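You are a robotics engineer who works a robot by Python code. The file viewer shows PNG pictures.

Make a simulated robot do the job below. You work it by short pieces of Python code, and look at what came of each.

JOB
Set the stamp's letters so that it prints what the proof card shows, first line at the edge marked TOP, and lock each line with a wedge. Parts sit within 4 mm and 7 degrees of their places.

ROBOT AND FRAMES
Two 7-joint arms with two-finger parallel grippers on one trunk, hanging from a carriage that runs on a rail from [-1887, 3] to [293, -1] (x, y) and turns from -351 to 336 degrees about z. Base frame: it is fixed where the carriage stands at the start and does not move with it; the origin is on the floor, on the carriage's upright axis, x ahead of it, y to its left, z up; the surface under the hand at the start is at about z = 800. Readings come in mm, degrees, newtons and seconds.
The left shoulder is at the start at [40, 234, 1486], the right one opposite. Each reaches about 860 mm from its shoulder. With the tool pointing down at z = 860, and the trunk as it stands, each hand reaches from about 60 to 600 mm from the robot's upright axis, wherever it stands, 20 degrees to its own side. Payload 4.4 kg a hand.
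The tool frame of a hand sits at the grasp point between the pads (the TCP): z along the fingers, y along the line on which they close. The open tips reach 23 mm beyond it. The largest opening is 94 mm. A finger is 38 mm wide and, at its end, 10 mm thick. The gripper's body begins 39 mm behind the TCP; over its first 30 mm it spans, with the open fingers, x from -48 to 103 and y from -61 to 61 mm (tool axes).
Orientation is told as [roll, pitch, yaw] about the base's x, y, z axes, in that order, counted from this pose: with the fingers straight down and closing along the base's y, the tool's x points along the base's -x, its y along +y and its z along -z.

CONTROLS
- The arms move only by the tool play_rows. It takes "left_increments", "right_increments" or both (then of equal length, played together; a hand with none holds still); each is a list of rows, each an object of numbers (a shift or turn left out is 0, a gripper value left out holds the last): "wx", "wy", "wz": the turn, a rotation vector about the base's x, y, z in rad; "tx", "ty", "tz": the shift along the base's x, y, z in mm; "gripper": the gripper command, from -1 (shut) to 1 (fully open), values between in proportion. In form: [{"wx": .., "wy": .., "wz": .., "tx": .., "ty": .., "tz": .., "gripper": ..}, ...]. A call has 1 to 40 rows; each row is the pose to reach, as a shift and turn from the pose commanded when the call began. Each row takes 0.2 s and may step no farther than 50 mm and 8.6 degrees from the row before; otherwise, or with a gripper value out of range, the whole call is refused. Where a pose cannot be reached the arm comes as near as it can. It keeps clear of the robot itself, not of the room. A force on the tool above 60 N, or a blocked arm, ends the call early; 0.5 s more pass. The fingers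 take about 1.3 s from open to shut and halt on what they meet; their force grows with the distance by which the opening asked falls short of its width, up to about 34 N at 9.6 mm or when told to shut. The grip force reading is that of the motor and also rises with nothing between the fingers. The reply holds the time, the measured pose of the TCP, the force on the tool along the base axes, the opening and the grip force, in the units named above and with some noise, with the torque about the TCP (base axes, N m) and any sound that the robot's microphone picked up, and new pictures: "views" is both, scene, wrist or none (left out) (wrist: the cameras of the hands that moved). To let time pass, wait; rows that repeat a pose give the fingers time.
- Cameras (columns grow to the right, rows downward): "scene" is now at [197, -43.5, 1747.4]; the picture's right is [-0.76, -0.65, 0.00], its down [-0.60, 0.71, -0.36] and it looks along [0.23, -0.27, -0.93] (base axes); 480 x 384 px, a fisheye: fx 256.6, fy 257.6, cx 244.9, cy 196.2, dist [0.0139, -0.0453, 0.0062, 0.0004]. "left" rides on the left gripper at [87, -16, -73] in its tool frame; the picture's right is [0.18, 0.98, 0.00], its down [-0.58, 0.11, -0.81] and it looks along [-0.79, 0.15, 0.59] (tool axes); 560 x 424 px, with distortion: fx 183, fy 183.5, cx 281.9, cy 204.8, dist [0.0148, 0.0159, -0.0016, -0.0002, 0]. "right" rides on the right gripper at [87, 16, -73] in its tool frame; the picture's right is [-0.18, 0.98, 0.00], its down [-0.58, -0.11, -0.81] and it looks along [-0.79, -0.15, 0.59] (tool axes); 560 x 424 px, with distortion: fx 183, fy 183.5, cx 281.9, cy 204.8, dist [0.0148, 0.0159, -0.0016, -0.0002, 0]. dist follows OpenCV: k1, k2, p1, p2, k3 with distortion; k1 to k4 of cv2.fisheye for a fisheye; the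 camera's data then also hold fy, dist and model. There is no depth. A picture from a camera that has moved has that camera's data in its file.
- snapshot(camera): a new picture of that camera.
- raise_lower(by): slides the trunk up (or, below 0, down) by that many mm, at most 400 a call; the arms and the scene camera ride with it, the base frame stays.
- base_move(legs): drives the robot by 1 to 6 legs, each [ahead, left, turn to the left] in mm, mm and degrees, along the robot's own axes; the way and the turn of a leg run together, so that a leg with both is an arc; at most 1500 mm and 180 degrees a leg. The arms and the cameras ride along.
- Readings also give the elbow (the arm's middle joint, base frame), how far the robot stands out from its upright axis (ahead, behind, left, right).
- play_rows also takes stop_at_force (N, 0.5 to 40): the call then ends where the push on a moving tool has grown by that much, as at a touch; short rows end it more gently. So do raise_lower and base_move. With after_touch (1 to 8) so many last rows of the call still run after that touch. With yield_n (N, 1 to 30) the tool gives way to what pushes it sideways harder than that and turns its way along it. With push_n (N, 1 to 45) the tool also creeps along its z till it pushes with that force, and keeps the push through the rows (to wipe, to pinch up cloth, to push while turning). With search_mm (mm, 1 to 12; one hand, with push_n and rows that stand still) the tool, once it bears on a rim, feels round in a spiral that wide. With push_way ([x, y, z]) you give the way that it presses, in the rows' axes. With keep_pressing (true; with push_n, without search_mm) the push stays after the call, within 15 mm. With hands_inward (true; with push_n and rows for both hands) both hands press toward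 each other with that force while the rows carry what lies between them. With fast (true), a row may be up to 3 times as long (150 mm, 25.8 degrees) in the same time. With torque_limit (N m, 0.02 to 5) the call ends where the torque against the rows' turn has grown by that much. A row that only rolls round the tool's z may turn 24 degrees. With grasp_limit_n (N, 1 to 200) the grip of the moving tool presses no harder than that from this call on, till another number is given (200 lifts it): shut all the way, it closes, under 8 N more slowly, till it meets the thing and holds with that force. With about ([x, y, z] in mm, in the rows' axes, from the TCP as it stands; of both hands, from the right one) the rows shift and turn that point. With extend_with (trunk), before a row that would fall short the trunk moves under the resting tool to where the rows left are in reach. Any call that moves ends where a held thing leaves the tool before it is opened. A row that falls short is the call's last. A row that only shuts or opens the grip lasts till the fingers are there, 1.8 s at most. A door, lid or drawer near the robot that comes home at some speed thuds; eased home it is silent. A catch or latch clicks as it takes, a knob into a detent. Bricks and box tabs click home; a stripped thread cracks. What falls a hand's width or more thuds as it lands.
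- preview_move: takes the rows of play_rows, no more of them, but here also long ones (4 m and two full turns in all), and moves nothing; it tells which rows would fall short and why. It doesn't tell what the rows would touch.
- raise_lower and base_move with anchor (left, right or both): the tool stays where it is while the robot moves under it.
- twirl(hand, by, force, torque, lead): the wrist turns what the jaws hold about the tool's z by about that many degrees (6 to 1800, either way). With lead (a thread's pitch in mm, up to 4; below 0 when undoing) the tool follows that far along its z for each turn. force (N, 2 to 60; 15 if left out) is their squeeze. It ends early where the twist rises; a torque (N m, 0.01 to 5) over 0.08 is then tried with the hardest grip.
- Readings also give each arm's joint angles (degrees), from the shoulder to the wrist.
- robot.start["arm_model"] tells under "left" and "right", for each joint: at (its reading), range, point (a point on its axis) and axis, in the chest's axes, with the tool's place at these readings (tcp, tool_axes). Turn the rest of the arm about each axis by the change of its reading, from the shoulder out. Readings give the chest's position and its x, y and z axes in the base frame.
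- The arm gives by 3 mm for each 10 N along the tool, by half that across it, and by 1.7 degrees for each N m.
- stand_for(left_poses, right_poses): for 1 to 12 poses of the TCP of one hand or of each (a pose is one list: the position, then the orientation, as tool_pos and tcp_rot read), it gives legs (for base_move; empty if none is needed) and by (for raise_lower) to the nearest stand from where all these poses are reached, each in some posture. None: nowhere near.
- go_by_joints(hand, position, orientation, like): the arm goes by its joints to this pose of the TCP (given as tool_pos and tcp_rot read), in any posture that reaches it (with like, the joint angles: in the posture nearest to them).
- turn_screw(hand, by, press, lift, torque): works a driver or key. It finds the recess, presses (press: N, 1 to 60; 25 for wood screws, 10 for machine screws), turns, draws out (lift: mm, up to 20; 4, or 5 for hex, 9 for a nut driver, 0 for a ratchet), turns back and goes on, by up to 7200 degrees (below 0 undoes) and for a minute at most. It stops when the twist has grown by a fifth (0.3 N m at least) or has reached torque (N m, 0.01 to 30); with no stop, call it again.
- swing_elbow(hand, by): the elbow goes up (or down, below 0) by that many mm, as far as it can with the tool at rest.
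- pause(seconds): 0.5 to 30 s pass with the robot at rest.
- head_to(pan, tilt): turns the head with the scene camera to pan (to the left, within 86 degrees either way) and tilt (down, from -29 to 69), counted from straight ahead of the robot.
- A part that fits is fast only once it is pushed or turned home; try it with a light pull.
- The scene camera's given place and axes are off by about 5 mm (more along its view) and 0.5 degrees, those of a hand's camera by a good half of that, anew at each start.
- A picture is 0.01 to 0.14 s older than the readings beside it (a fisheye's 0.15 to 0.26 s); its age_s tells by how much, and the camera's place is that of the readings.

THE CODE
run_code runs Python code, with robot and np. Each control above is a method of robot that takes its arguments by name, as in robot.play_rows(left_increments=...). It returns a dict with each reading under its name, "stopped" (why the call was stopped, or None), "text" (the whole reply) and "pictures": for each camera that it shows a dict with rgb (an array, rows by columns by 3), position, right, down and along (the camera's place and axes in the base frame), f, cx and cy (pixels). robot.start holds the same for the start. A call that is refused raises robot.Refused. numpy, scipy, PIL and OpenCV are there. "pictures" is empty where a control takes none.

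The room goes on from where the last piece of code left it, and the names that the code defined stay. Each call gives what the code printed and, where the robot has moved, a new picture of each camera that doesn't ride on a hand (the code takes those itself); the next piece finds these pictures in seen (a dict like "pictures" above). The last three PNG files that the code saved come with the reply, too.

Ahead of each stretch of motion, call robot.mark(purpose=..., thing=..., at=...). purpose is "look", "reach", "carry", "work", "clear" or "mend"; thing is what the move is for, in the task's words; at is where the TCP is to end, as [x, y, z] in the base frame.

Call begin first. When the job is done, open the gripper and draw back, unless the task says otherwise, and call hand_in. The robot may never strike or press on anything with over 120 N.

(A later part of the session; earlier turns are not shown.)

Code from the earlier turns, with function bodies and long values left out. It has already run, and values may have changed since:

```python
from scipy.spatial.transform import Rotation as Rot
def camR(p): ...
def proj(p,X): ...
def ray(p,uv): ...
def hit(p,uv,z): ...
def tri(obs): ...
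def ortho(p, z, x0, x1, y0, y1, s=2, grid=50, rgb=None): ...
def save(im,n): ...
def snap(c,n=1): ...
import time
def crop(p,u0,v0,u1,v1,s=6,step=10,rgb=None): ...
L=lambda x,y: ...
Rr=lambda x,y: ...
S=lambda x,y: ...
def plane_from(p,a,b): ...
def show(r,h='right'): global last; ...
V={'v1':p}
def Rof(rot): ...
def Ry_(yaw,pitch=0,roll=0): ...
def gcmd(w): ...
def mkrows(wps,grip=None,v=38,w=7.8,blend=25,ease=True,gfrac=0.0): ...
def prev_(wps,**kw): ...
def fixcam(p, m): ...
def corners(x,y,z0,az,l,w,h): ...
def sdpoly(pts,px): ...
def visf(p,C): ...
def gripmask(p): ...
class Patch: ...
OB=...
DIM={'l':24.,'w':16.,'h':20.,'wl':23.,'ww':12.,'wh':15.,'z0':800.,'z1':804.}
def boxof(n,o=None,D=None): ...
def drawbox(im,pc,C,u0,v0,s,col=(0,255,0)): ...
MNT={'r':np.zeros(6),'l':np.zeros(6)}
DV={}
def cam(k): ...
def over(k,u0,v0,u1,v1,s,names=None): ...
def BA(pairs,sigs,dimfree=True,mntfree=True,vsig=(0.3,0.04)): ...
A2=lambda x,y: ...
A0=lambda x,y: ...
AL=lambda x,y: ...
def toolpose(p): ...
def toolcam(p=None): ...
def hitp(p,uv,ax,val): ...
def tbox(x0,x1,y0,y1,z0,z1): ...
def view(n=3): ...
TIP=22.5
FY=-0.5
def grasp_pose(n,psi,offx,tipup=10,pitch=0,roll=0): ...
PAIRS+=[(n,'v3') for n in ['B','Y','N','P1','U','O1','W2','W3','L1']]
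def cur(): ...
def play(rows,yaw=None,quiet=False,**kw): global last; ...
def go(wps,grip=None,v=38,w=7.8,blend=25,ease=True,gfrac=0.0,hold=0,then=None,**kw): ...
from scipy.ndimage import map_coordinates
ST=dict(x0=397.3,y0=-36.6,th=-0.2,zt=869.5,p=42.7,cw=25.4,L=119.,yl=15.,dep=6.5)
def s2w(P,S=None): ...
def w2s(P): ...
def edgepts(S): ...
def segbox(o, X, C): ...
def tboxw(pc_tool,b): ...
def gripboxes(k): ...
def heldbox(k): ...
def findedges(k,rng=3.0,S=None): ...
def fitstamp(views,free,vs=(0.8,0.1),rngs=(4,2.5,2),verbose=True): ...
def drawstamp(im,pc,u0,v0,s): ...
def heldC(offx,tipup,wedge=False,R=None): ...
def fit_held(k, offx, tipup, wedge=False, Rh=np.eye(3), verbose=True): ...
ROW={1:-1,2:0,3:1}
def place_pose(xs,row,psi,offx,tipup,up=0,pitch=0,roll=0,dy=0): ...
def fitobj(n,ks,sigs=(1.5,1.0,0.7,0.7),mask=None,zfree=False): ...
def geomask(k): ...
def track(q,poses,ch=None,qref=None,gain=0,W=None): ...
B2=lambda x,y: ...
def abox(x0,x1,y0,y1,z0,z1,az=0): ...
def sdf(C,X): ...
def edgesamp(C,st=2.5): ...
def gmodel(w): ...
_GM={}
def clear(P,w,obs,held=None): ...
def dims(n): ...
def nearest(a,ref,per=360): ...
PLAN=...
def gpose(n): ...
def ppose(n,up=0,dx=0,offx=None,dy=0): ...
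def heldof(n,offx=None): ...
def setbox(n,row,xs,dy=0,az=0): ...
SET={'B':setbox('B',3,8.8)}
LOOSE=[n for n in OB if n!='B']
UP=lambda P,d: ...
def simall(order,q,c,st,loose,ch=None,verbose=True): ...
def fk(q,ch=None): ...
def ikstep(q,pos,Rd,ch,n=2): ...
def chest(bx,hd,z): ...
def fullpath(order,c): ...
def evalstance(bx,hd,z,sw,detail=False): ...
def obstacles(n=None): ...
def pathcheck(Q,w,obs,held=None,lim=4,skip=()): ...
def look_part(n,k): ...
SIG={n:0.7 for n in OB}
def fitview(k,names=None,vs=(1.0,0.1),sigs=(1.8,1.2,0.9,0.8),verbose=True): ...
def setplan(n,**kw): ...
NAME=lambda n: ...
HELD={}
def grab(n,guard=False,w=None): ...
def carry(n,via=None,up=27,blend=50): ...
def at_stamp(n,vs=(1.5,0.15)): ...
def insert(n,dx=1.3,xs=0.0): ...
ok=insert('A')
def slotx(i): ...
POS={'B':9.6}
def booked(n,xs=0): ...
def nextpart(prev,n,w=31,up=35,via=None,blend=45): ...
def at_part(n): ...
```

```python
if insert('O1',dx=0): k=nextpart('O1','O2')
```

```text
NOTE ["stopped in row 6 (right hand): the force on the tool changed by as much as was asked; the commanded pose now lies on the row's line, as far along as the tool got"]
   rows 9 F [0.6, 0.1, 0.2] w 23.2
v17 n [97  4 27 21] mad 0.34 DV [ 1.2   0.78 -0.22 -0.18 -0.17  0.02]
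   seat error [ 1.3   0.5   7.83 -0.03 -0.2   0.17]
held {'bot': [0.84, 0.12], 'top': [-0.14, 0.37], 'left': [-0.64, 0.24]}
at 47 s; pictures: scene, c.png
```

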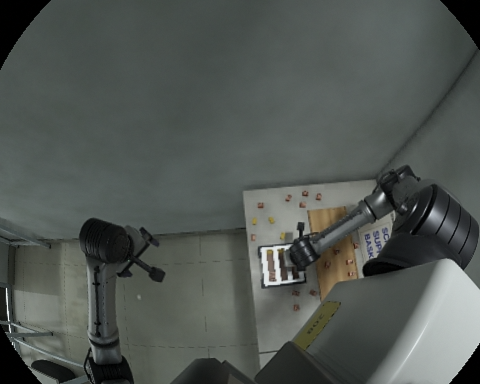

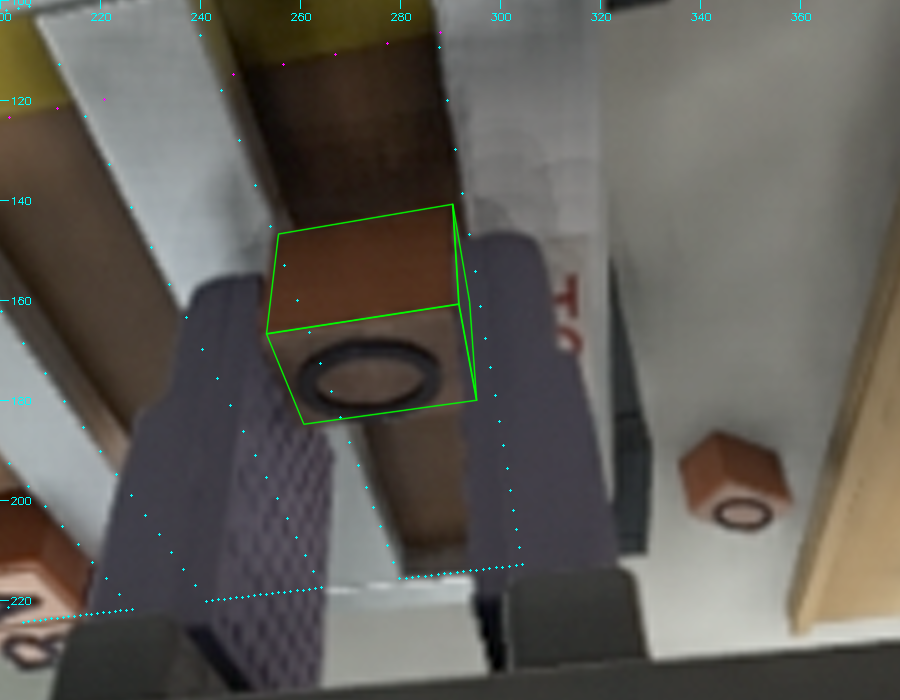

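```python
k='v17'; G=lambda k,g=0.7:(255*(V[k]['rgb']/255.)**g).astype(np.uint8)
save(crop(V[k],235,115,315,195,14,10,rgb=G(k)),'a.png')
def prof(k,P0s,dirv,ts,ch):
    pc=cam(k); a=V[k]['rgb'].astype(np.float32); out=0
    for P in P0s:
        uv=proj(pc,P+ts[:,None]*dirv); out=out+np.stack([map_coordinates(a[...,c],[uv[:,1],uv[:,0]],order=1) for c in range(3)],1)
    return out/len(P0s)
ts=np.arange(-16,16.01,0.5)
pr=prof(k,s2w(np.array([[x,-ST['p'],0] for x in np.linspace(88,99,12)])),np.array([0,1,0.]),ts,0)
for t,p_ in zip(ts,pr):
    if abs(t)>9.5: print(t,p_.round(0))
t,Rt=toolpose(fixcam(V[k],DV[k])); print('letter face')
pr=prof(k,np.array([[9+DIM['w']/2,0,TIP+10.3-z] for z in np.linspace(1.5,7,8)])@Rt.T+t,Rt[:,1],ts,0)
for t_,p_ in zip(ts,pr):
    if abs(t_)>9: print(t_,p_.round(0))
```

```text
-16.0 [87. 86. 85.]
-15.5 [86. 85. 84.]
-15.0 [81. 81. 80.]
-14.5 [73. 73. 72.]
-14.0 [68. 67. 67.]
-13.5 [64. 62. 62.]
-13.0 [46. 43. 42.]
-12.5 [22. 19. 17.]
-12.0 [13.  8.  6.]
-11.5 [13.  8.  5.]
-11.0 [13.  8.  5.]
-10.5 [13.  8.  5.]
-10.0 [13.  8.  5.]
10.0 [14. 10.  8.]
10.5 [21. 16. 13.]
11.0 [24. 19. 15.]
11.5 [27. 22. 19.]
12.0 [36. 33. 31.]
12.5 [54. 53. 51.]
13.0 [72. 73. 72.]
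13.5 [84. 87. 87.]
14.0 [88. 91. 91.]
14.5 [87. 91. 91.]
15.0 [85. 89. 90.]
15.5 [85. 90. 90.]
16.0 [87. 92. 92.]
letter face
-16.0 [61. 64. 66.]
-15.5 [57. 61. 62.]
-15.0 [57. 60. 61.]
-14.5 [59. 61. 62.]
-14.0 [62. 62. 62.]
-13.5 [60. 58. 56.]
-13.0 [50. 43. 40.]
-12.5 [39. 27. 22.]
-12.0 [34. 19. 13.]
-11.5 [35. 18. 10.]
-11.0 [37. 18.  9.]
-10.5 [37. 18.  9.]
-10.0 [37. 18.  9.]
-9.5 [37. 18.  9.]
9.5 [36. 18.  9.]
10.0 [34. 17.  9.]
10.5 [30. 15.  9.]
11.0 [32. 20. 15.]
11.5 [31. 22. 18.]
12.0 [22. 15. 12.]
12.5 [32. 26. 25.]
13.0 [55. 51. 50.]
13.5 [70. 67. 66.]
14.0 [66. 63. 63.]
14.5 [61. 59. 59.]
15.0 [60. 59. 58.]
15.5 [60. 59. 59.]
16.0 [61. 60. 59.]
at 47 s; pictures: a.png
```

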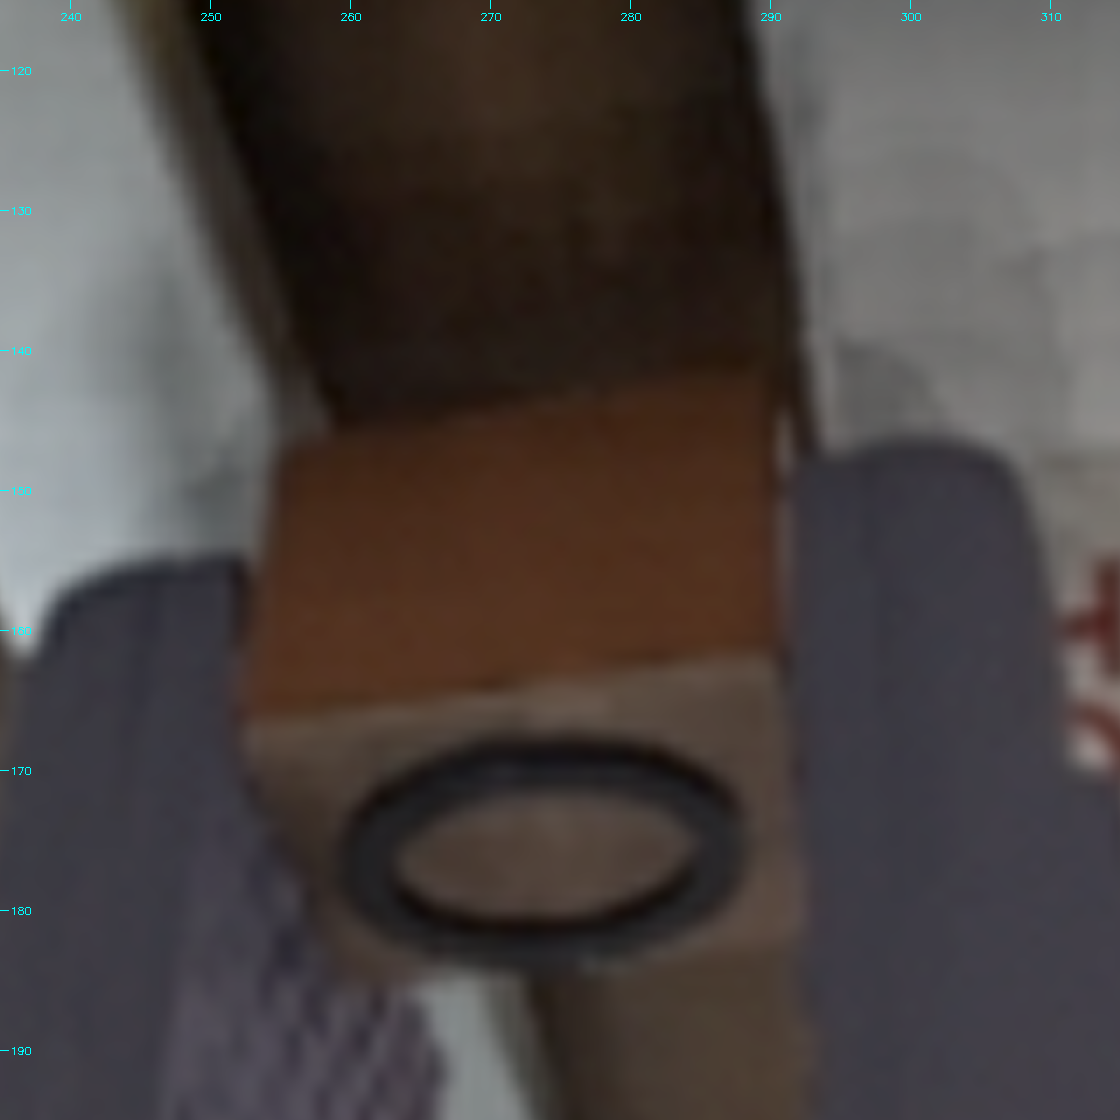

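```python
FY=-0.9; _GM.clear()
def insert(n,dx=1.3,xs=0.0,dy=0,first=None):
    c=cur(); pts=[ppose(n,up=21,dx=xs+dx,dy=dy),ppose(n,up=4.5,dx=xs+dx,dy=dy)]
    if c[2]<pts[0][2]+1: pts=[ppose(n,up=8.8,dx=xs+dx,dy=dy)]+pts[1:]
    rows,Q=mkrows(pts,v=5 if c[2]>pts[0][2]+1 else 2.2,blend=2 if c[2]>pts[0][2]+1 else 0.3,ease=False)
    last_=[ppose(n,up=u,dx=xs+d,dy=dy) for u,d in ((2.5,dx*0.5),(0.8,0),(-0.6,0),(-1.5,0))]
    Rc=Ry_(*c[3:])
    for P in last_:
        rv=Rot.from_matrix(Ry_(*P[3:])@Rc.T).as_rotvec(); t=P[:3]-c[:3]; rows.append(dict(zip(['wx','wy','wz','tx','ty','tz'],map(float,np.r_[rv,t]))))
    r=play(rows,stop_at_force=3,quiet=True); print('   rows',len(rows),'F',r['right_contact_force'],'w',r['right_grip_width'])
    k=view(3); V[k]['held']=heldof(n); V[k]['set']=dict(SET); fitstamp([k],[],vs=(1.2,0.12),rngs=(4,2.5,2))
    e=cur()-ppose(n,dx=xs); print('   seat error',e.round(2)); row,sl,psi,py,ox,tu,pit,rol=PLAN[n]
    res=fit_held(k,ox,tu,n[0]=='W',Ry_(0,pit,0).T@Ry_(0,0,0))
    im=drawstamp(crop(V[k],200,100,380,240,5,20,rgb=(255*(V[k]['rgb']/255.)**0.7).astype(np.uint8)),cam(k),200,100,5); drawbox(im,cam(k),heldbox(k)[0],200,100,5); save(im,'c.png')
    HELD['e']=e; return abs(e[2])<1.6
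robot.mark(purpose='mend',thing='letter O',at=[float(x) for x in ppose('O1')[:3]])
if insert('O1',dx=0,dy=-0.3): k=nextpart('O1','O2')
```

```text
NOTE ["stopped in row 6 (right hand): the force on the tool changed by as much as was asked; the commanded pose now lies on the row's line, as far along as the tool got"]
   rows 7 F [0.3, -0.2, 0.7] w 23.2
v18 n [98  5 27 21] mad 0.24 DV [-0.18  0.48 -1.75 -0.17 -0.2  -0.03]
   seat error [ 0.17 -0.59  1.16 -0.06 -0.19  0.19]
held {'bot': [0.21, 0.12], 'top': [-0.14, 0.35], 'left': [-0.57, 0.22]}
   booked O1 76.9 slot 76.8 dy -0.67
   path: rows 9 clear (np.float64(15.8), 'f-1', 'O1', [466.0, -79.0, 899.0, 180.0, -0.0, 0.0]) elbow ymin -384 xmax 569 j4 margin 30
t 52.1 stop None | pos [327.5, -139.5, 864.2] rot [0.0, 0.4, 143.3] F [-1.2, 0.0, 0.6] w 30.0 g 0.1
   q [-25.8, 35.0, -61.3, 98.5, -9.4, -57.4, -27.2] elbow [442.0, -367.3, 1230.2] out [495.0, 159.0, 406.0, 508.0] []
v19 DV [0.02 0.42 0.19 0.15 0.06 0.07] {'L2': [-0.4, -0.1, -0.0], 'T': [0.3, -0.5, 0.1], 'O2': [-0.0, -0.7, -0.4]}
   cur [ 328.72 -141.53  864.9   143.2     0.57    0.16] grasp [ 328.21 -141.99  831.66  143.      0.      0.  ] 
   clear [(2.2, 'f+0', 'rimN'), (2.2, 'f+0', 'tray'), (10.2, 'f+0', 'table')]
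at 52 s; pictures: scene, c.png, a.png
```

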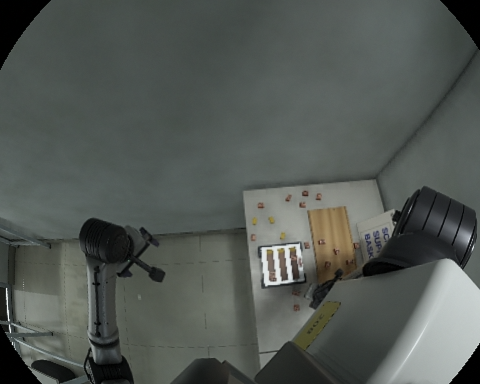

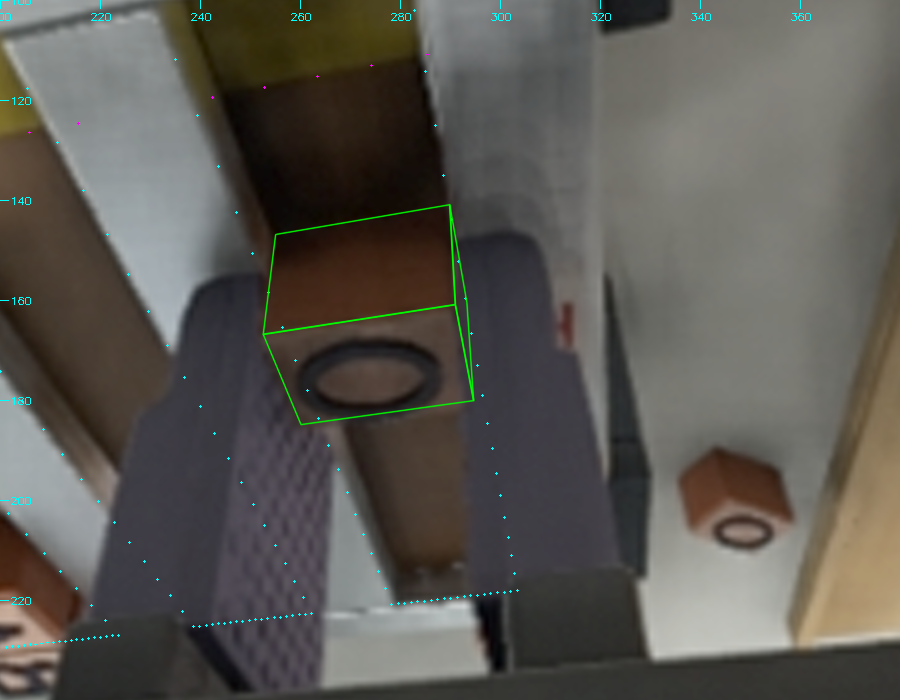

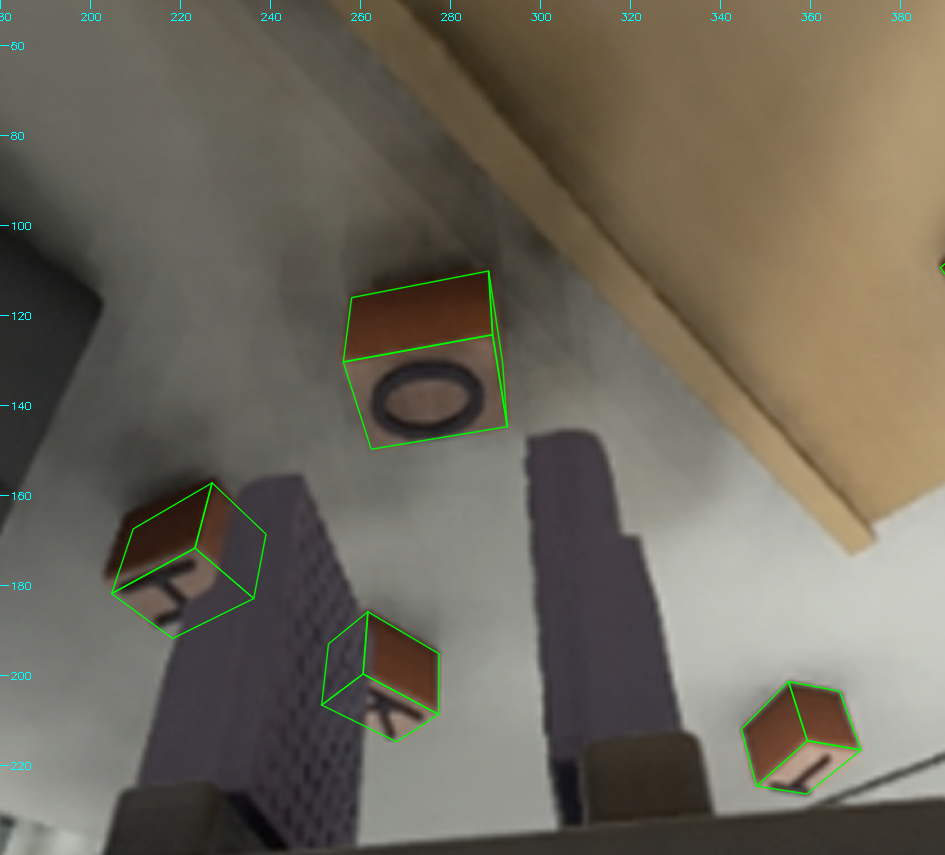

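```python
if grab('O2',guard=True): k=carry('O2')
```

```text
t 54.8 stop None | pos [325.8, -141.3, 831.7] rot [0.0, -0.1, 143.2] F [0.1, -0.5, -0.7] w 23.1 g 20.2
   q [-24.1, 32.4, -61.6, 90.7, -9.2, -51.9, -27.3] elbow [436.2, -352.7, 1219.0] out [495.0, 154.0, 406.0, 494.0] []
   NOTE ['left_mean force: [0.05, -0.07, -0.03]', 'right_mean force: [-0.03, 0.11, 0.34]']
   at [ 0.62 -0.18  0.54  0.3  -0.18 -0.11]
   path: rows 8 clear (np.float64(7.7), 'held', 'O1', [445.0, -78.0, 922.0, 180.0, 0.0, 0.0]) elbow ymin -382 xmax 562 j4 margin 31
t 56.8 stop None | pos [444.7, -78.1, 921.6] rot [-0.1, 0.1, 179.8] F [0.3, 0.1, 0.8] w 23.1 g 20.6
   q [-6.5, 46.7, -69.0, 111.3, 9.6, -65.2, -64.2] elbow [561.9, -337.0, 1247.7] out [495.0, 94.0, 406.0, 564.0] []
v21 n [109   4  27  24] mad 0.23 DV [ 1.33  0.73  0.34 -0.1  -0.24  0.02]
held {'bot': [1.24, 0.14], 'top': [0.41, 0.39], 'left': [0.05, 0.35]}
   cur [443.99 -79.89 923.91 179.75   0.05  -0.32] place [445.43 -78.27 895.   179.73   0.     0.  ]
at 57 s; pictures: scene, b.png
```

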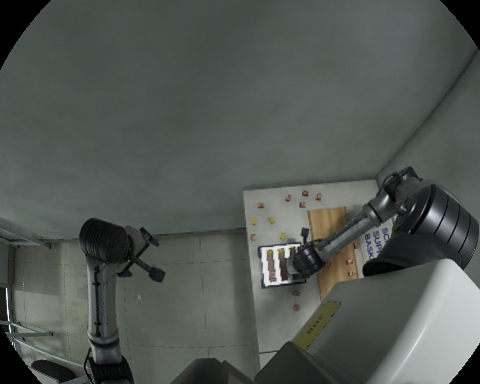

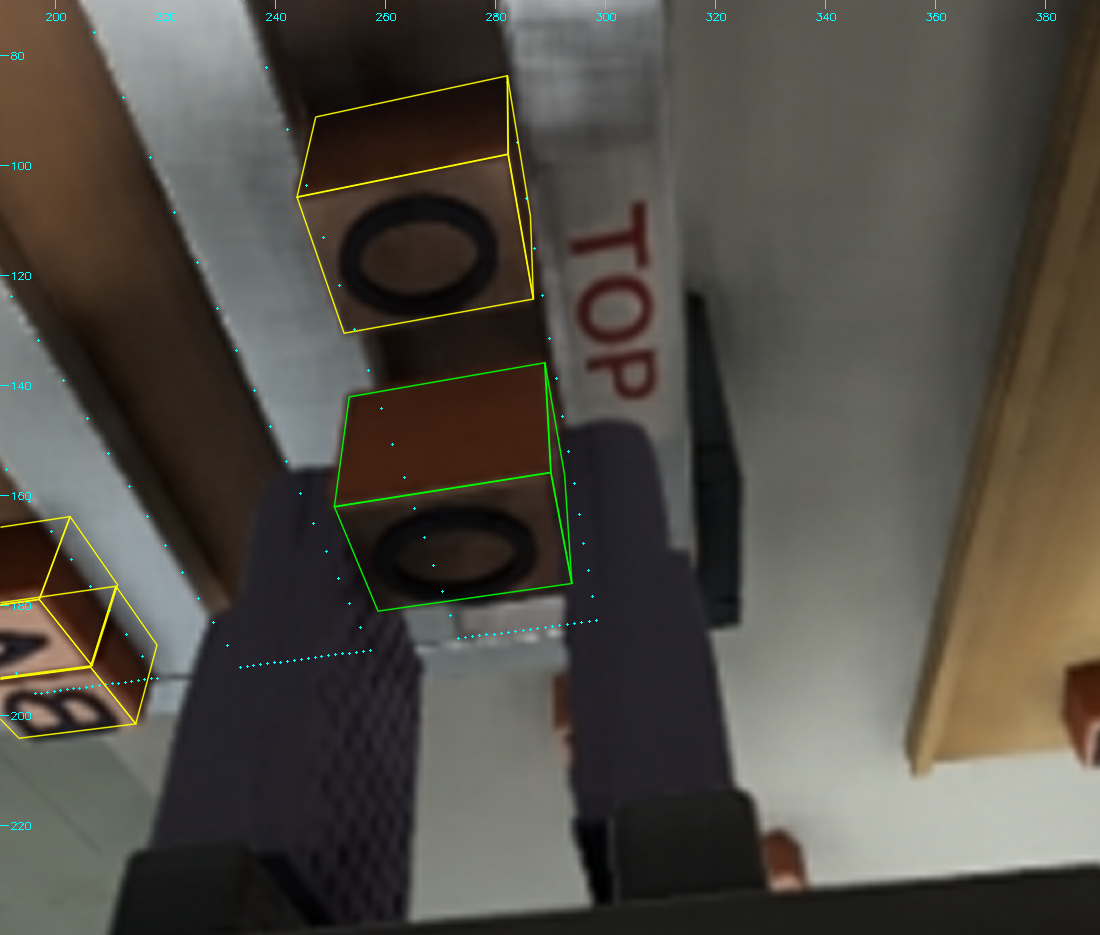

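```python
SV=['v2','l0','v5','v6','v7','v8','v9','v12','v13','v16','v17','v18','v21']
old={n:SET[n].copy() for n in SET}
fitstamp(SV,['x0','y0','th','zt','p','cw','L','yl','dep'],vs=(1.0,0.15),rngs=(2.5,2))
for n in SET: print(n,w2s(SET[n].mean(0)).round(2))
setplan('O2',offx=12.5+HELD['res']['top'][0])
print(cur().round(2),ppose('O2').round(2))
```

```text
v2 n [148  22  15  15] mad 0.17 DV [-0.45  0.65 -0.78 -0.04  0.02 -0.  ]
l0 n [147   0  27  27] mad 0.18 DV [-0.05 -0.12  0.26  0.03  0.01  0.01]
v5 n [136  23   0   0] mad 0.26 DV [-1.46 -0.67 -0.32 -0.04 -0.04 -0.08]
v6 n [126  16   0   0] mad 0.28 DV [-0.04 -0.24  0.66 -0.12  0.03  0.01]
v7 n [115  16   0   0] mad 0.23 DV [-0.51 -0.66  0.98 -0.06 -0.05 -0.04]
v8 n [129  17   0   0] mad 0.24 DV [ 0.32 -0.55  0.05 -0.05  0.06 -0.06]
v9 n [127  18   0   0] mad 0.33 DV [-0.7  -0.52 -0.75 -0.02  0.08 -0.07]
v12 n [158  15   9  22] mad 0.35 DV [ 0.25  0.36  0.24 -0.16  0.16 -0.11]
v13 n [136  15   4  14] mad 0.36 DV [-0.37  0.87  1.53 -0.18  0.17 -0.13]
v16 n [110   4  27  23] mad 0.19 DV [ 0.17 -0.5  -0.4  -0.09 -0.12 -0.05]
v17 n [98  4 27 20] mad 0.19 DV [ 1.02  0.49 -0.06 -0.23 -0.2  -0.07]
v18 n [98  5 27 22] mad 0.18 DV [-0.32  0.14 -1.53 -0.21 -0.26 -0.17]
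v21 n [110   4  27  24] mad 0.22 DV [ 0.98  0.45  0.51 -0.09 -0.21 -0.05]
{'x0': 398.51, 'y0': -34.87, 'th': -0.19, 'zt': 869.63, 'p': 42.23, 'cw': 25.42, 'L': 117.99, 'yl': 14.46, 'dep': 8.41}
B [ 9.49 42.33  2.04]
A [25.96 41.83  2.04]
O1 [ 76.66 -43.06   2.04]
[444.09 -79.59 923.56 179.81   0.07  -0.36] [445.25 -78.15 894.23 179.81   0.     0.  ]
at 57 s; pictures: none, as the robot has not moved
```

```python
ST['dep']=7.3
fitstamp(SV,['x0','y0','th','zt','p','cw','L','yl'],vs=(1.0,0.15),rngs=(2.5,2),verbose=False); print({a:round(float(b),2) for a,b in ST.items()})
OB['H'][:3]=[347.5,-82.5,70]; SIG['H']=3
if insert('O2',dx=-1.2): k=nextpart('O2','H')
```

```text
{'x0': 398.49, 'y0': -34.85, 'th': -0.19, 'zt': 869.52, 'p': 42.26, 'cw': 25.45, 'L': 117.87, 'yl': 14.16, 'dep': 7.3}
   NOTE ["stopped in row 6 (right hand): the force on the tool changed by as much as was asked; the commanded pose now lies on the row's line, as far along as the tool got"]
   rows 9 F [0.5, -0.8, -0.2] w 23.1
v22 n [104   5  27  24] mad 0.29 DV [ 0.04  0.05  0.75 -0.07 -0.23 -0.13]
   seat error [-2.96  1.1   7.5  -0.1   0.02  0.15]
held {'bot': [-3.07, 0.15], 'top': [0.07, 0.35], 'left': [0.03, 0.27]}
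at 59 s; pictures: scene, c.png
```

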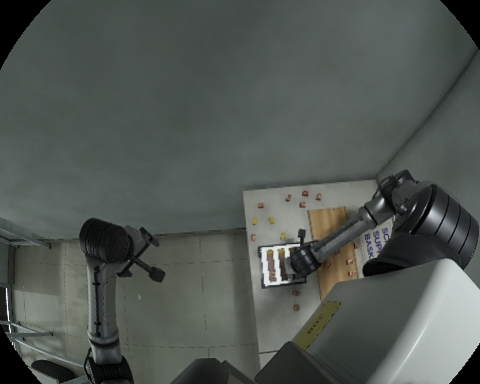

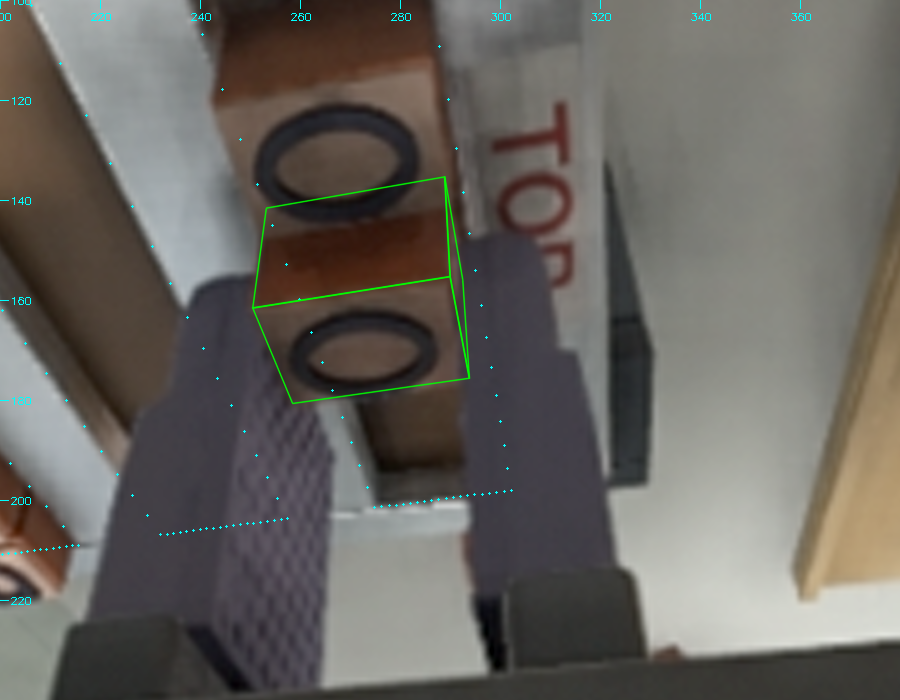

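```python
robot.mark(purpose='mend',thing='letter O',at=[float(x) for x in ppose('O2')[:3]])
ok=insert('O2',dx=-0.8,dy=0.0)
```

```text
NOTE ["stopped in row 8 (right hand): the force on the tool changed by as much as was asked; the commanded pose now lies on the row's line, as far along as the tool got"]
   rows 8 F [0.2, -0.1, -0.8] w 23.1
v23 n [102   5  27  24] mad 0.23 DV [ 0.95 -0.24  0.62 -0.14 -0.24 -0.04]
   seat error [-0.37 -0.    0.17 -0.09  0.01  0.1 ]
held {'bot': [0.36, 0.05], 'top': [-0.79, 0.61], 'left': [0.82, 0.05]}
at 61 s; pictures: scene, c.png
```

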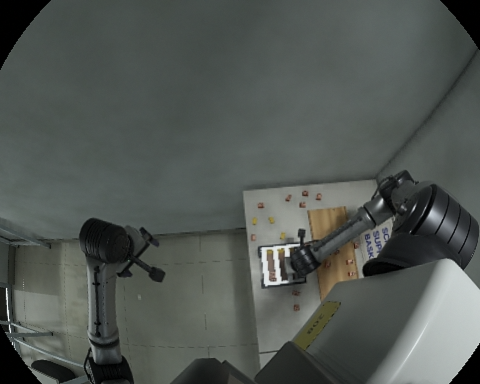

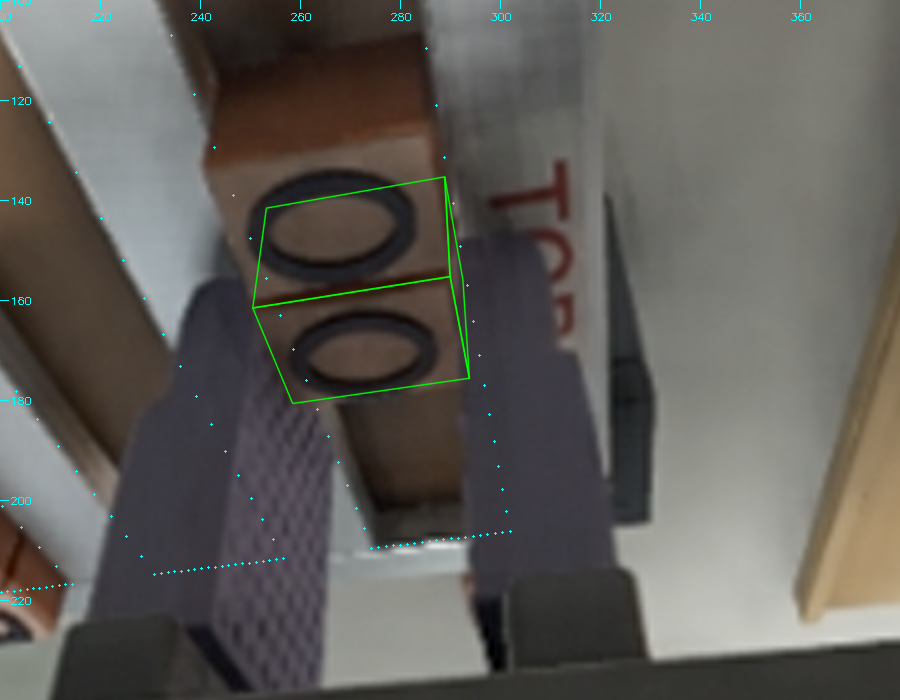

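```python
def carry(n,via=None,up=22.5,blend=40,vert=20):
    c=cur(); p=ppose(n); sdx=HELD.get('dx',0); pre=ppose(n,up=up,dx=sdx); top=UP(pre,vert+10); robot.mark(purpose='carry',thing=NAME(n),at=[float(x) for x in p[:3]])
    LOOSE.remove(n) if n in LOOSE else None
    if via is None:
        d=np.hypot(max(380-c[0],0,c[0]-535),max(-117-c[1],0,c[1]-46)); f=np.clip((d-45)/np.linalg.norm(pre[:2]-c[:2]),0,0.6)
        via=[UP(c,28),np.r_[c[:2]+f*(pre[:2]-c[:2]),pre[2]+18,c[3:]+max(f,0.1)*(pre[3:]-c[3:])]]
    _,Q=mkrows(via+[top,UP(pre,vert-3)],blend=blend); Q=np.r_[Q,[UP(pre,9),UP(pre,3),pre]]
    pathcheck(Q,23,obstacles(),heldof(n),lim=-0.1,skip=[('held','table'),('held','tray')]+[(f,t) for f in ('f+0','f-0') for t in ('rimN','rimF','tray','table')])
    r=play(torows(c,Q),Q[-1][3]); return at_stamp(n)
def torows(c,Q):
    Rc=Ry_(*c[3:]); rows=[]; pv=np.zeros(3)
    for q in Q:
        rv=Rot.from_matrix(Ry_(*q[3:])@Rc.T).as_rotvec(); a=np.linalg.norm(rv)
        if a>1e-6 and np.linalg.norm(rv*(1-2*np.pi/a)-pv)<np.linalg.norm(rv-pv): rv=rv*(1-2*np.pi/a)
        pv=rv; rows.append(dict(zip(['wx','wy','wz','tx','ty','tz'],map(float,np.r_[rv,q[:3]-c[:3]]))))
    return rows
def insert(n,dx=1.3,xs=0.0,dy=0):
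    c=cur(); u0=c[2]-ppose(n)[2]
    ups=list(np.arange(u0-2.5,5.4,-4.5)) if u0>12 else [u0+0.8,u0-1,u0-3]
    Q=[ppose(n,up=u,dx=xs+dx,dy=dy) for u in ups]+[ppose(n,up=u,dx=xs+d,dy=dy) for u,d in ((4.3,dx),(2.4,dx*0.5),(0.8,0),(-0.6,0),(-1.6,0))]
    if u0>12: Q[0]=Q[0]*0.7+np.r_[c[:2],Q[0][2],c[3:]]*0.3
    r=play(torows(c,Q),stop_at_force=3,quiet=True); print('   rows',len(Q),'F',r['right_contact_force'],'w',r['right_grip_width'])
    k=view(3); V[k]['held']=heldof(n); V[k]['set']=dict(SET); fitstamp([k],[],vs=(1.2,0.15),rngs=(4,2.5,2))
    e=cur()-ppose(n,dx=xs); print('   seat error',e.round(2)); row,sl,psi,py,ox,tu,pit,rol=PLAN[n]
    im=drawstamp(crop(V[k],200,100,380,240,5,20,rgb=(255*(V[k]['rgb']/255.)**0.7).astype(np.uint8)),cam(k),200,100,5); drawbox(im,cam(k),heldbox(k)[0],200,100,5); save(im,'c.png')
    HELD['e']=e; return abs(e[2])<1.6
k=nextpart('O2','H')
```

```text
booked O2 59.43 slot 59.8 dy -0.06
   path: rows 8 clear (np.float64(3.8), 'f+0', 'O1', [445.0, -78.0, 898.0, 180.0, 0.0, 0.0]) elbow ymin -342 xmax 559 j4 margin 31
t 63.2 stop None | pos [336.6, -78.0, 864.6] rot [0.1, 0.3, 160.0] F [0.6, -0.3, -1.0] w 30.0 g 0.2
   q [-16.3, 31.8, -67.3, 98.0, -4.1, -63.1, -43.0] elbow [462.6, -321.8, 1205.6] out [495.0, 110.0, 406.0, 486.0] []
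v24 DV [-0.43 -1.95  1.73  0.19  0.01 -0.11] {'L2': [0.2, 0.0, 0.0], 'T': [1.4, -0.5, -1.0]}
H [346.1 -82.   67.7] moved [-1.4  0.5 -2.3] rms 0.3
   cur [335.16 -78.56 863.41 160.07   0.24   0.08] grasp [334.18 -78.13 831.16 157.72   0.     0.  ] 
   clear [(7.6, 'f+0', 'K'), (9.7, 'f+0', 'table'), (9.7, 'f-0', 'table')]
at 63 s; pictures: scene, a.png
```

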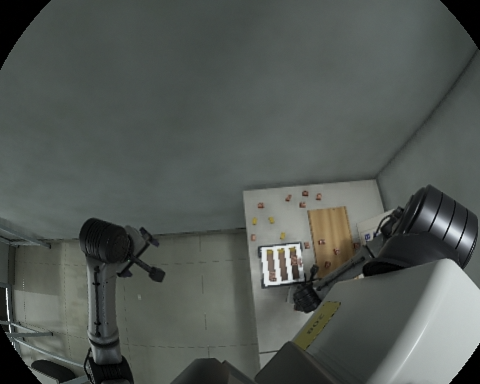

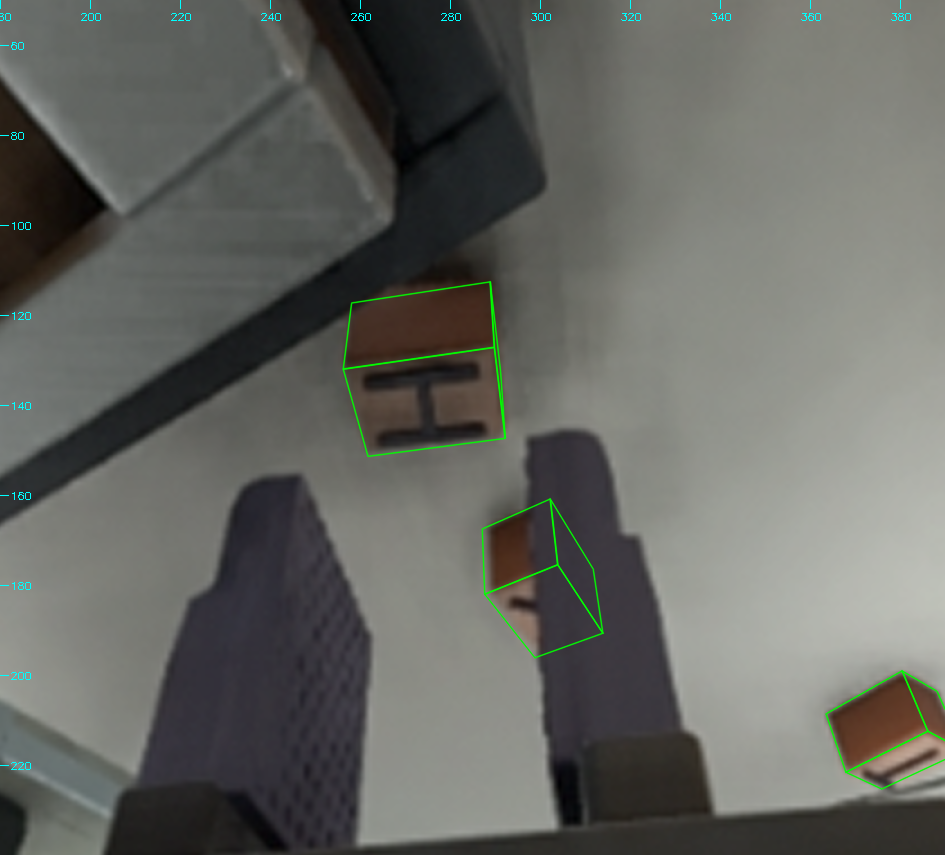

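```python
V[k]['set']=dict(SET); DV[k]=np.zeros(6); print(cur().round(2))
fitstamp([k],[],vs=(0.8,0.1),rngs=(10,6,3)); print(cur().round(2)); fitobj('H',[k],sigs=(1.5,1.0,0.8,0.8)); 
im=drawstamp(crop(V[k],0,0,400,240,3,20),cam(k),0,0,3)
for m in LOOSE: drawbox(im,cam(k),boxof(m),0,0,3)
save(im,'a.png'); print(clear(gpose('H'),30,obstacles('H'))[:4])
```

```text
[334.93 -78.92 866.3  160.     0.04   0.13]
v24 n [32 18  0  0] mad 0.43 DV [ 0.45 -0.49 -0.28 -0.01 -0.13  0.09]
[335.26 -79.36 866.08 159.84   0.03   0.12]
H [344.5 -82.1  66.7] moved [-1.6 -0.1 -1. ] rms 0.3
[(np.float64(5.8), 'f+0', 'K'), (np.float64(9.7), 'f+0', 'table'), (np.float64(9.7), 'f-0', 'table'), (np.float64(12.2), 'body', 'frame')]
at 63 s; pictures: a.png
```

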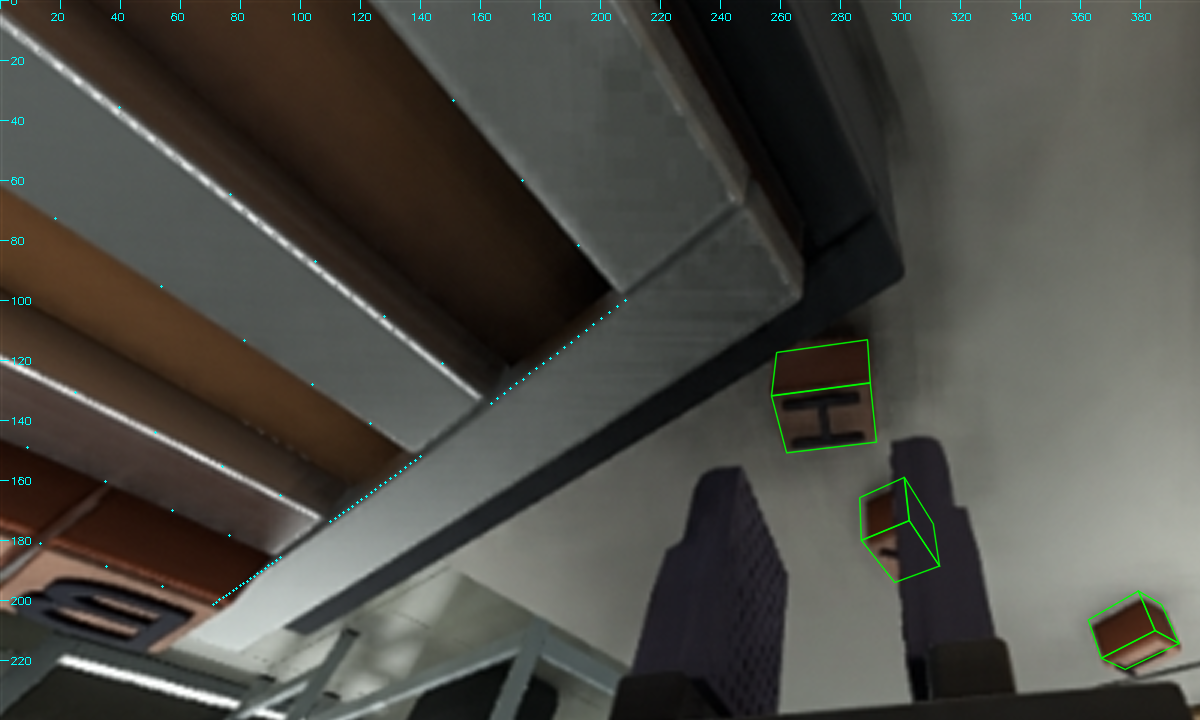

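```python
for kk in V:
    if kk[0]=='v' and 'w' in V[kk]: V[kk]['_gm']=geomask(kk)
PAIRS2=[p_ for p_ in PAIRS]+[(n,kk) for kk in ['v5','v6','v8','v9'] for n in ['K','A','T','L2']]+[(n,'v10') for n in ['K','A','L2','O2']]+[(n,'v11') for n in ['K','A','L2','O2']]+[(n,'v14') for n in ['P1','O1','F','R','N']]+[(n,'v19') for n in ['O2','T','L2']]+[(n,'v24') for n in ['T','L2']]+[('K','v12'),('O2','v16'),('O2','v17'),('Y','v4')]
bak=(dict(DIM),{a:b.copy() for a,b in MNT.items()},{a:b.copy() for a,b in DV.items()},{a:list(b) for a,b in OB.items()},dict(ST))
t0=time.time(); BA(PAIRS2,[1.0,0.8,0.7,0.7,0.7,0.7],vsig=(0.7,0.1)); print(time.time()-t0)
print({k_:v.round(2).tolist() for k_,v in DV.items() if k_ in {b for a,b in PAIRS2}})
print({n:(np.array(OB[n][:3])-bak[3][n][:3]).round(1).tolist() for n in OB})
tc=toolcam(); print(tc['position'])
for uv,y in [((200.3,162.6),-47.1),((224.8,197.0),-47.1),((352.2,138.3),47.1),((346,180.5),47.1)]: print(uv,hitp(tc,uv,2,23).round(1),hitp(tc,uv,1,y).round(1))
save(crop(V['v24'],240,95,320,200,10,10,rgb=G('v24')),'a.png')
```

```text
1.0 85 28212 [ 1.67 -2.96  1.12  0.27  0.21  0.52] [-0.22  2.77  4.52  0.08  0.18  0.  ] {'l': np.float64(23.28), 'w': np.float64(16.21), 'h': np.float64(19.19), 'wl': np.float64(23.78), 'ww': np.float64(13.78), 'wh': np.float64(15.68), 'z0': np.float64(798.86), 'z1': np.float64(809.4)}
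0.8 85 26812 [ 1.67 -2.94  1.27  0.29  0.22  0.53] [-0.16  3.03  4.4   0.1   0.2  -0.01] {'l': np.float64(23.29), 'w': np.float64(16.21), 'h': np.float64(19.26), 'wl': np.float64(23.73), 'ww': np.float64(13.65), 'wh': np.float64(15.66), 'z0': np.float64(798.82), 'z1': np.float64(809.42)}
0.7 85 26969 [ 1.67 -2.89  1.4   0.31  0.23  0.53] [-0.05  3.15  4.45  0.1   0.18 -0.01] {'l': np.float64(23.27), 'w': np.float64(16.19), 'h': np.float64(19.31), 'wl': np.float64(23.69), 'ww': np.float64(13.59), 'wh': np.float64(15.69), 'z0': np.float64(798.75), 'z1': np.float64(809.42)}
0.7 85 26986 [ 1.71 -2.85  1.52  0.31  0.24  0.52] [-0.06  3.41  4.23  0.12  0.2  -0.01] {'l': np.float64(23.25), 'w': np.float64(16.18), 'h': np.float64(19.33), 'wl': np.float64(23.69), 'ww': np.float64(13.53), 'wh': np.float64(15.69), 'z0': np.float64(798.77), 'z1': np.float64(809.49)}
0.7 85 26978 [ 1.72 -2.81  1.61  0.32  0.25  0.51] [ 0.02  3.47  4.25  0.14  0.2  -0.03] {'l': np.float64(23.23), 'w': np.float64(16.18), 'h': np.float64(19.34), 'wl': np.float64(23.68), 'ww': np.float64(13.57), 'wh': np.float64(15.65), 'z0': np.float64(798.77), 'z1': np.float64(809.52)}
0.7 85 26980 [ 1.72 -2.82  1.7   0.32  0.26  0.51] [ 0.09  3.42  4.35  0.14  0.19 -0.04] {'l': np.float64(23.22), 'w': np.float64(16.18), 'h': np.float64(19.34), 'wl': np.float64(23.68), 'ww': np.float64(13.58), 'wh': np.float64(15.66), 'z0': np.float64(798.74), 'z1': np.float64(809.51)}
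77.19222021102905
{'l0': [0.01, 0.19, 0.24, 0.01, 0.01, -0.0], 'v0': [0.12, -0.03, 0.46, -0.03, -0.07, -0.01], 'v1': [0.43, 0.68, 0.88, 0.01, -0.01, 0.13], 'v2': [-0.79, 0.45, -0.84, -0.05, -0.04, -0.07], 'v3': [0.2, -0.09, -0.19, -0.14, -0.08, -0.09], 'v5': [-0.5, -0.72, -0.47, 0.0, -0.03, -0.01], 'v6': [0.61, -0.12, -0.1, -0.1, 0.04, 0.05], 'v8': [0.59, -0.36, -0.15, -0.01, -0.02, -0.03], 'v9': [-0.01, -0.4, -0.21, 0.01, 0.03, -0.01], 'v10': [-0.1, 0.08, 0.55, 0.11, 0.06, 0.01], 'v11': [0.33, 0.32, -0.27, 0.11, -0.04, 0.06], 'v12': [0.62, 0.47, -0.2, -0.03, 0.05, 0.02], 'v14': [1.04, -0.04, -1.06, 0.07, 0.17, 0.05], 'v16': [-0.58, -0.22, 0.13, 0.02, -0.05, -0.02], 'v17': [-0.47, 0.6, 0.14, -0.03, -0.03, 0.02], 'v19': [0.0, 0.66, -0.09, 0.06, 0.06, 0.02], 'v24': [-0.73, -1.65, 0.93, 0.03, -0.0, -0.08], 'v4': [-0.68, 0.22, 0.58, -0.0, -0.01, 0.0]}
{'B': [0.2, 0.4, 0.0], 'Y': [0.3, -0.1, -0.5], 'N': [0.0, -0.6, -0.3], 'P1': [0.1, -0.7, 0.5], 'U': [0.9, 0.6, 0.0], 'O1': [0.5, 0.1, 1.5], 'F': [0.3, -0.4, 0.1], 'R': [1.1, -0.2, -0.6], 'G': [0.0, 0.0, 0.0], 'L2': [0.1, 0.1, 0.1], 'S3': [0.5, 0.9, -0.1], 'L1': [0.1, 0.1, 0.1], 'S1': [-0.1, 0.2, 0.1], 'E': [-0.1, 0.5, 0.3], 'P2': [-0.0, 0.6, -0.0], 'S2': [-0.2, 0.8, 0.1], 'C': [-0.1, 0.9, 0.1], 'W1': [0.3, 0.3, 0.0], 'W2': [0.0, 0.2, -0.0], 'W3': [-0.0, 0.2, -0.1], 'K': [-0.5, -0.7, -0.0], 'A': [-0.1, -0.4, -0.8], 'T': [-0.8, -0.0, 1.2], 'O2': [-0.4, 0.1, 0.3], 'H': [0.0, 0.0, 0.0]}
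[ 87.17855872  18.04850313 -69.92357559]
(200.3, 162.6) [[ 19.2 -47.3  23. ]] [[ 19.4 -47.1  22.7]]
(224.8, 197.0) [[-16.5 -47.1  23. ]] [[-16.6 -47.1  23. ]]
(352.2, 138.3) [[18.6 47.  23. ]] [[18.4 47.1 23.3]]
(346, 180.5) [[-16.2  46.8  23. ]] [[-17.4  47.1  24.1]]
at 63 s; pictures: a.png
```

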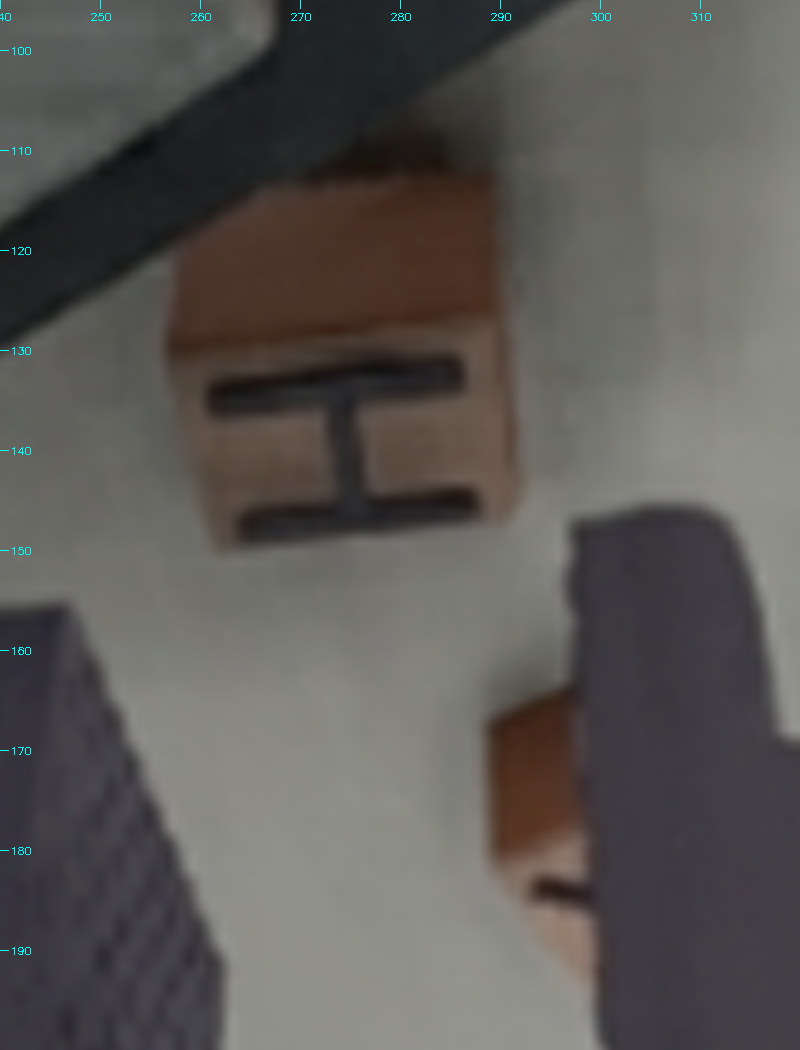

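```python
new=MNT['r'].copy(); MNT['r']=bak[1]['r']; tco=toolcam(); MNT['r']=new; tcn=toolcam()
for P in [[17.1,-12.85,28.5],[17.1,10.6,28.5],[-3.9,-0.5-11.68-0.1,24],[17.1,0,13.5],[-3.9,0,13.2]]:
    uv=proj(tco,np.array(P,float)); print(P,hitp(tcn,uv,2,P[2]+0.5).round(2))
for kk in V: V[kk].pop('_geo',None)
PRI={kk:DV[kk].copy() for kk in ['l0','v2','v5','v6','v8','v9']}; PSG={kk:(0.5,0.08) for kk in PRI}
SV+=['v22','v23','v24']
fitstamp(SV,['x0','y0','th','zt','p','cw','L','yl'],vs=(0.9,0.12),rngs=(4,2.5,2))
for kk in ['v7','v13','v17','v18','v22','v23']:
    t,Rt=toolpose(fixcam(V[kk],DV[kk])); print(kk,w2s(t).round(2))
```

```text
[17.1, -12.85, 28.5] [[ 17.03 -12.51  29.  ]]
[17.1, 10.6, 28.5] [[17.04 10.85 29.  ]]
[-3.9, -12.28, 24] [[ -3.85 -11.91  24.5 ]]
[17.1, 0, 13.5] [[17.06  0.29 14.  ]]
[-3.9, 0, 13.2] [[-3.82  0.31 13.7 ]]
v2 n [149  23  16  15] mad 0.16 DV [-0.38  0.65 -1.35 -0.18 -0.01 -0.04]
l0 n [147   0  27  27] mad 0.23 DV [-0.48 -0.55  0.66  0.05  0.   -0.01]
v5 n [136  23   0   0] mad 0.29 DV [-1.25 -0.65 -0.43 -0.04 -0.05 -0.07]
v6 n [124  16   0   0] mad 0.29 DV [ 0.15 -0.26  0.38 -0.15  0.02  0.02]
v7 n [115  16   0   0] mad 0.23 DV [-0.32 -0.56  0.82 -0.06 -0.03 -0.06]
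v8 n [129  17   0   0] mad 0.24 DV [ 0.6  -0.49 -0.11 -0.03  0.01 -0.06]
v9 n [127  18   0   0] mad 0.34 DV [-0.46 -0.44 -0.73  0.    0.06 -0.06]
v12 n [158  15   9  21] mad 0.35 DV [ 0.32  0.49  0.19 -0.13  0.2  -0.13]
v13 n [135  15   4  15] mad 0.37 DV [-0.22  0.91  1.3  -0.19  0.18 -0.13]
v16 n [112   4  27  23] mad 0.19 DV [ 0.01 -0.2  -0.59 -0.11 -0.09 -0.05]
v17 n [98  4 27 21] mad 0.23 DV [ 0.84  0.89 -0.32 -0.22 -0.15 -0.06]
v18 n [98  4 27 21] mad 0.23 DV [-0.5   0.6  -1.89 -0.21 -0.2  -0.11]
v21 n [111   4  27  24] mad 0.21 DV [ 0.77  0.67  0.3  -0.09 -0.17 -0.05]
v22 n [102   5  27  24] mad 0.25 DV [-0.02  0.3   0.25 -0.09 -0.2  -0.13]
v23 n [102   5  27  24] mad 0.23 DV [ 0.82 -0.08  0.19 -0.18 -0.21 -0.04]
v24 n [32 18  0  0] mad 0.36 DV [ 0.23 -0.55 -0.94 -0.01 -0.18  0.09]
{'x0': 398.73, 'y0': -35.3, 'th': -0.11, 'zt': 869.37, 'p': 42.1, 'cw': 25.3, 'L': 117.49, 'yl': 14.15, 'dep': 7.3}
v7 [20.34 41.65 25.35]
v13 [33.32 41.44 29.01]
v17 [ 68.6  -41.71  33.46]
v18 [ 67.48 -43.21  26.83]
v22 [ 43.84 -41.71  33.89]
v23 [ 46.42 -42.73  26.48]
at 63 s; pictures: none, as the robot has not moved
```

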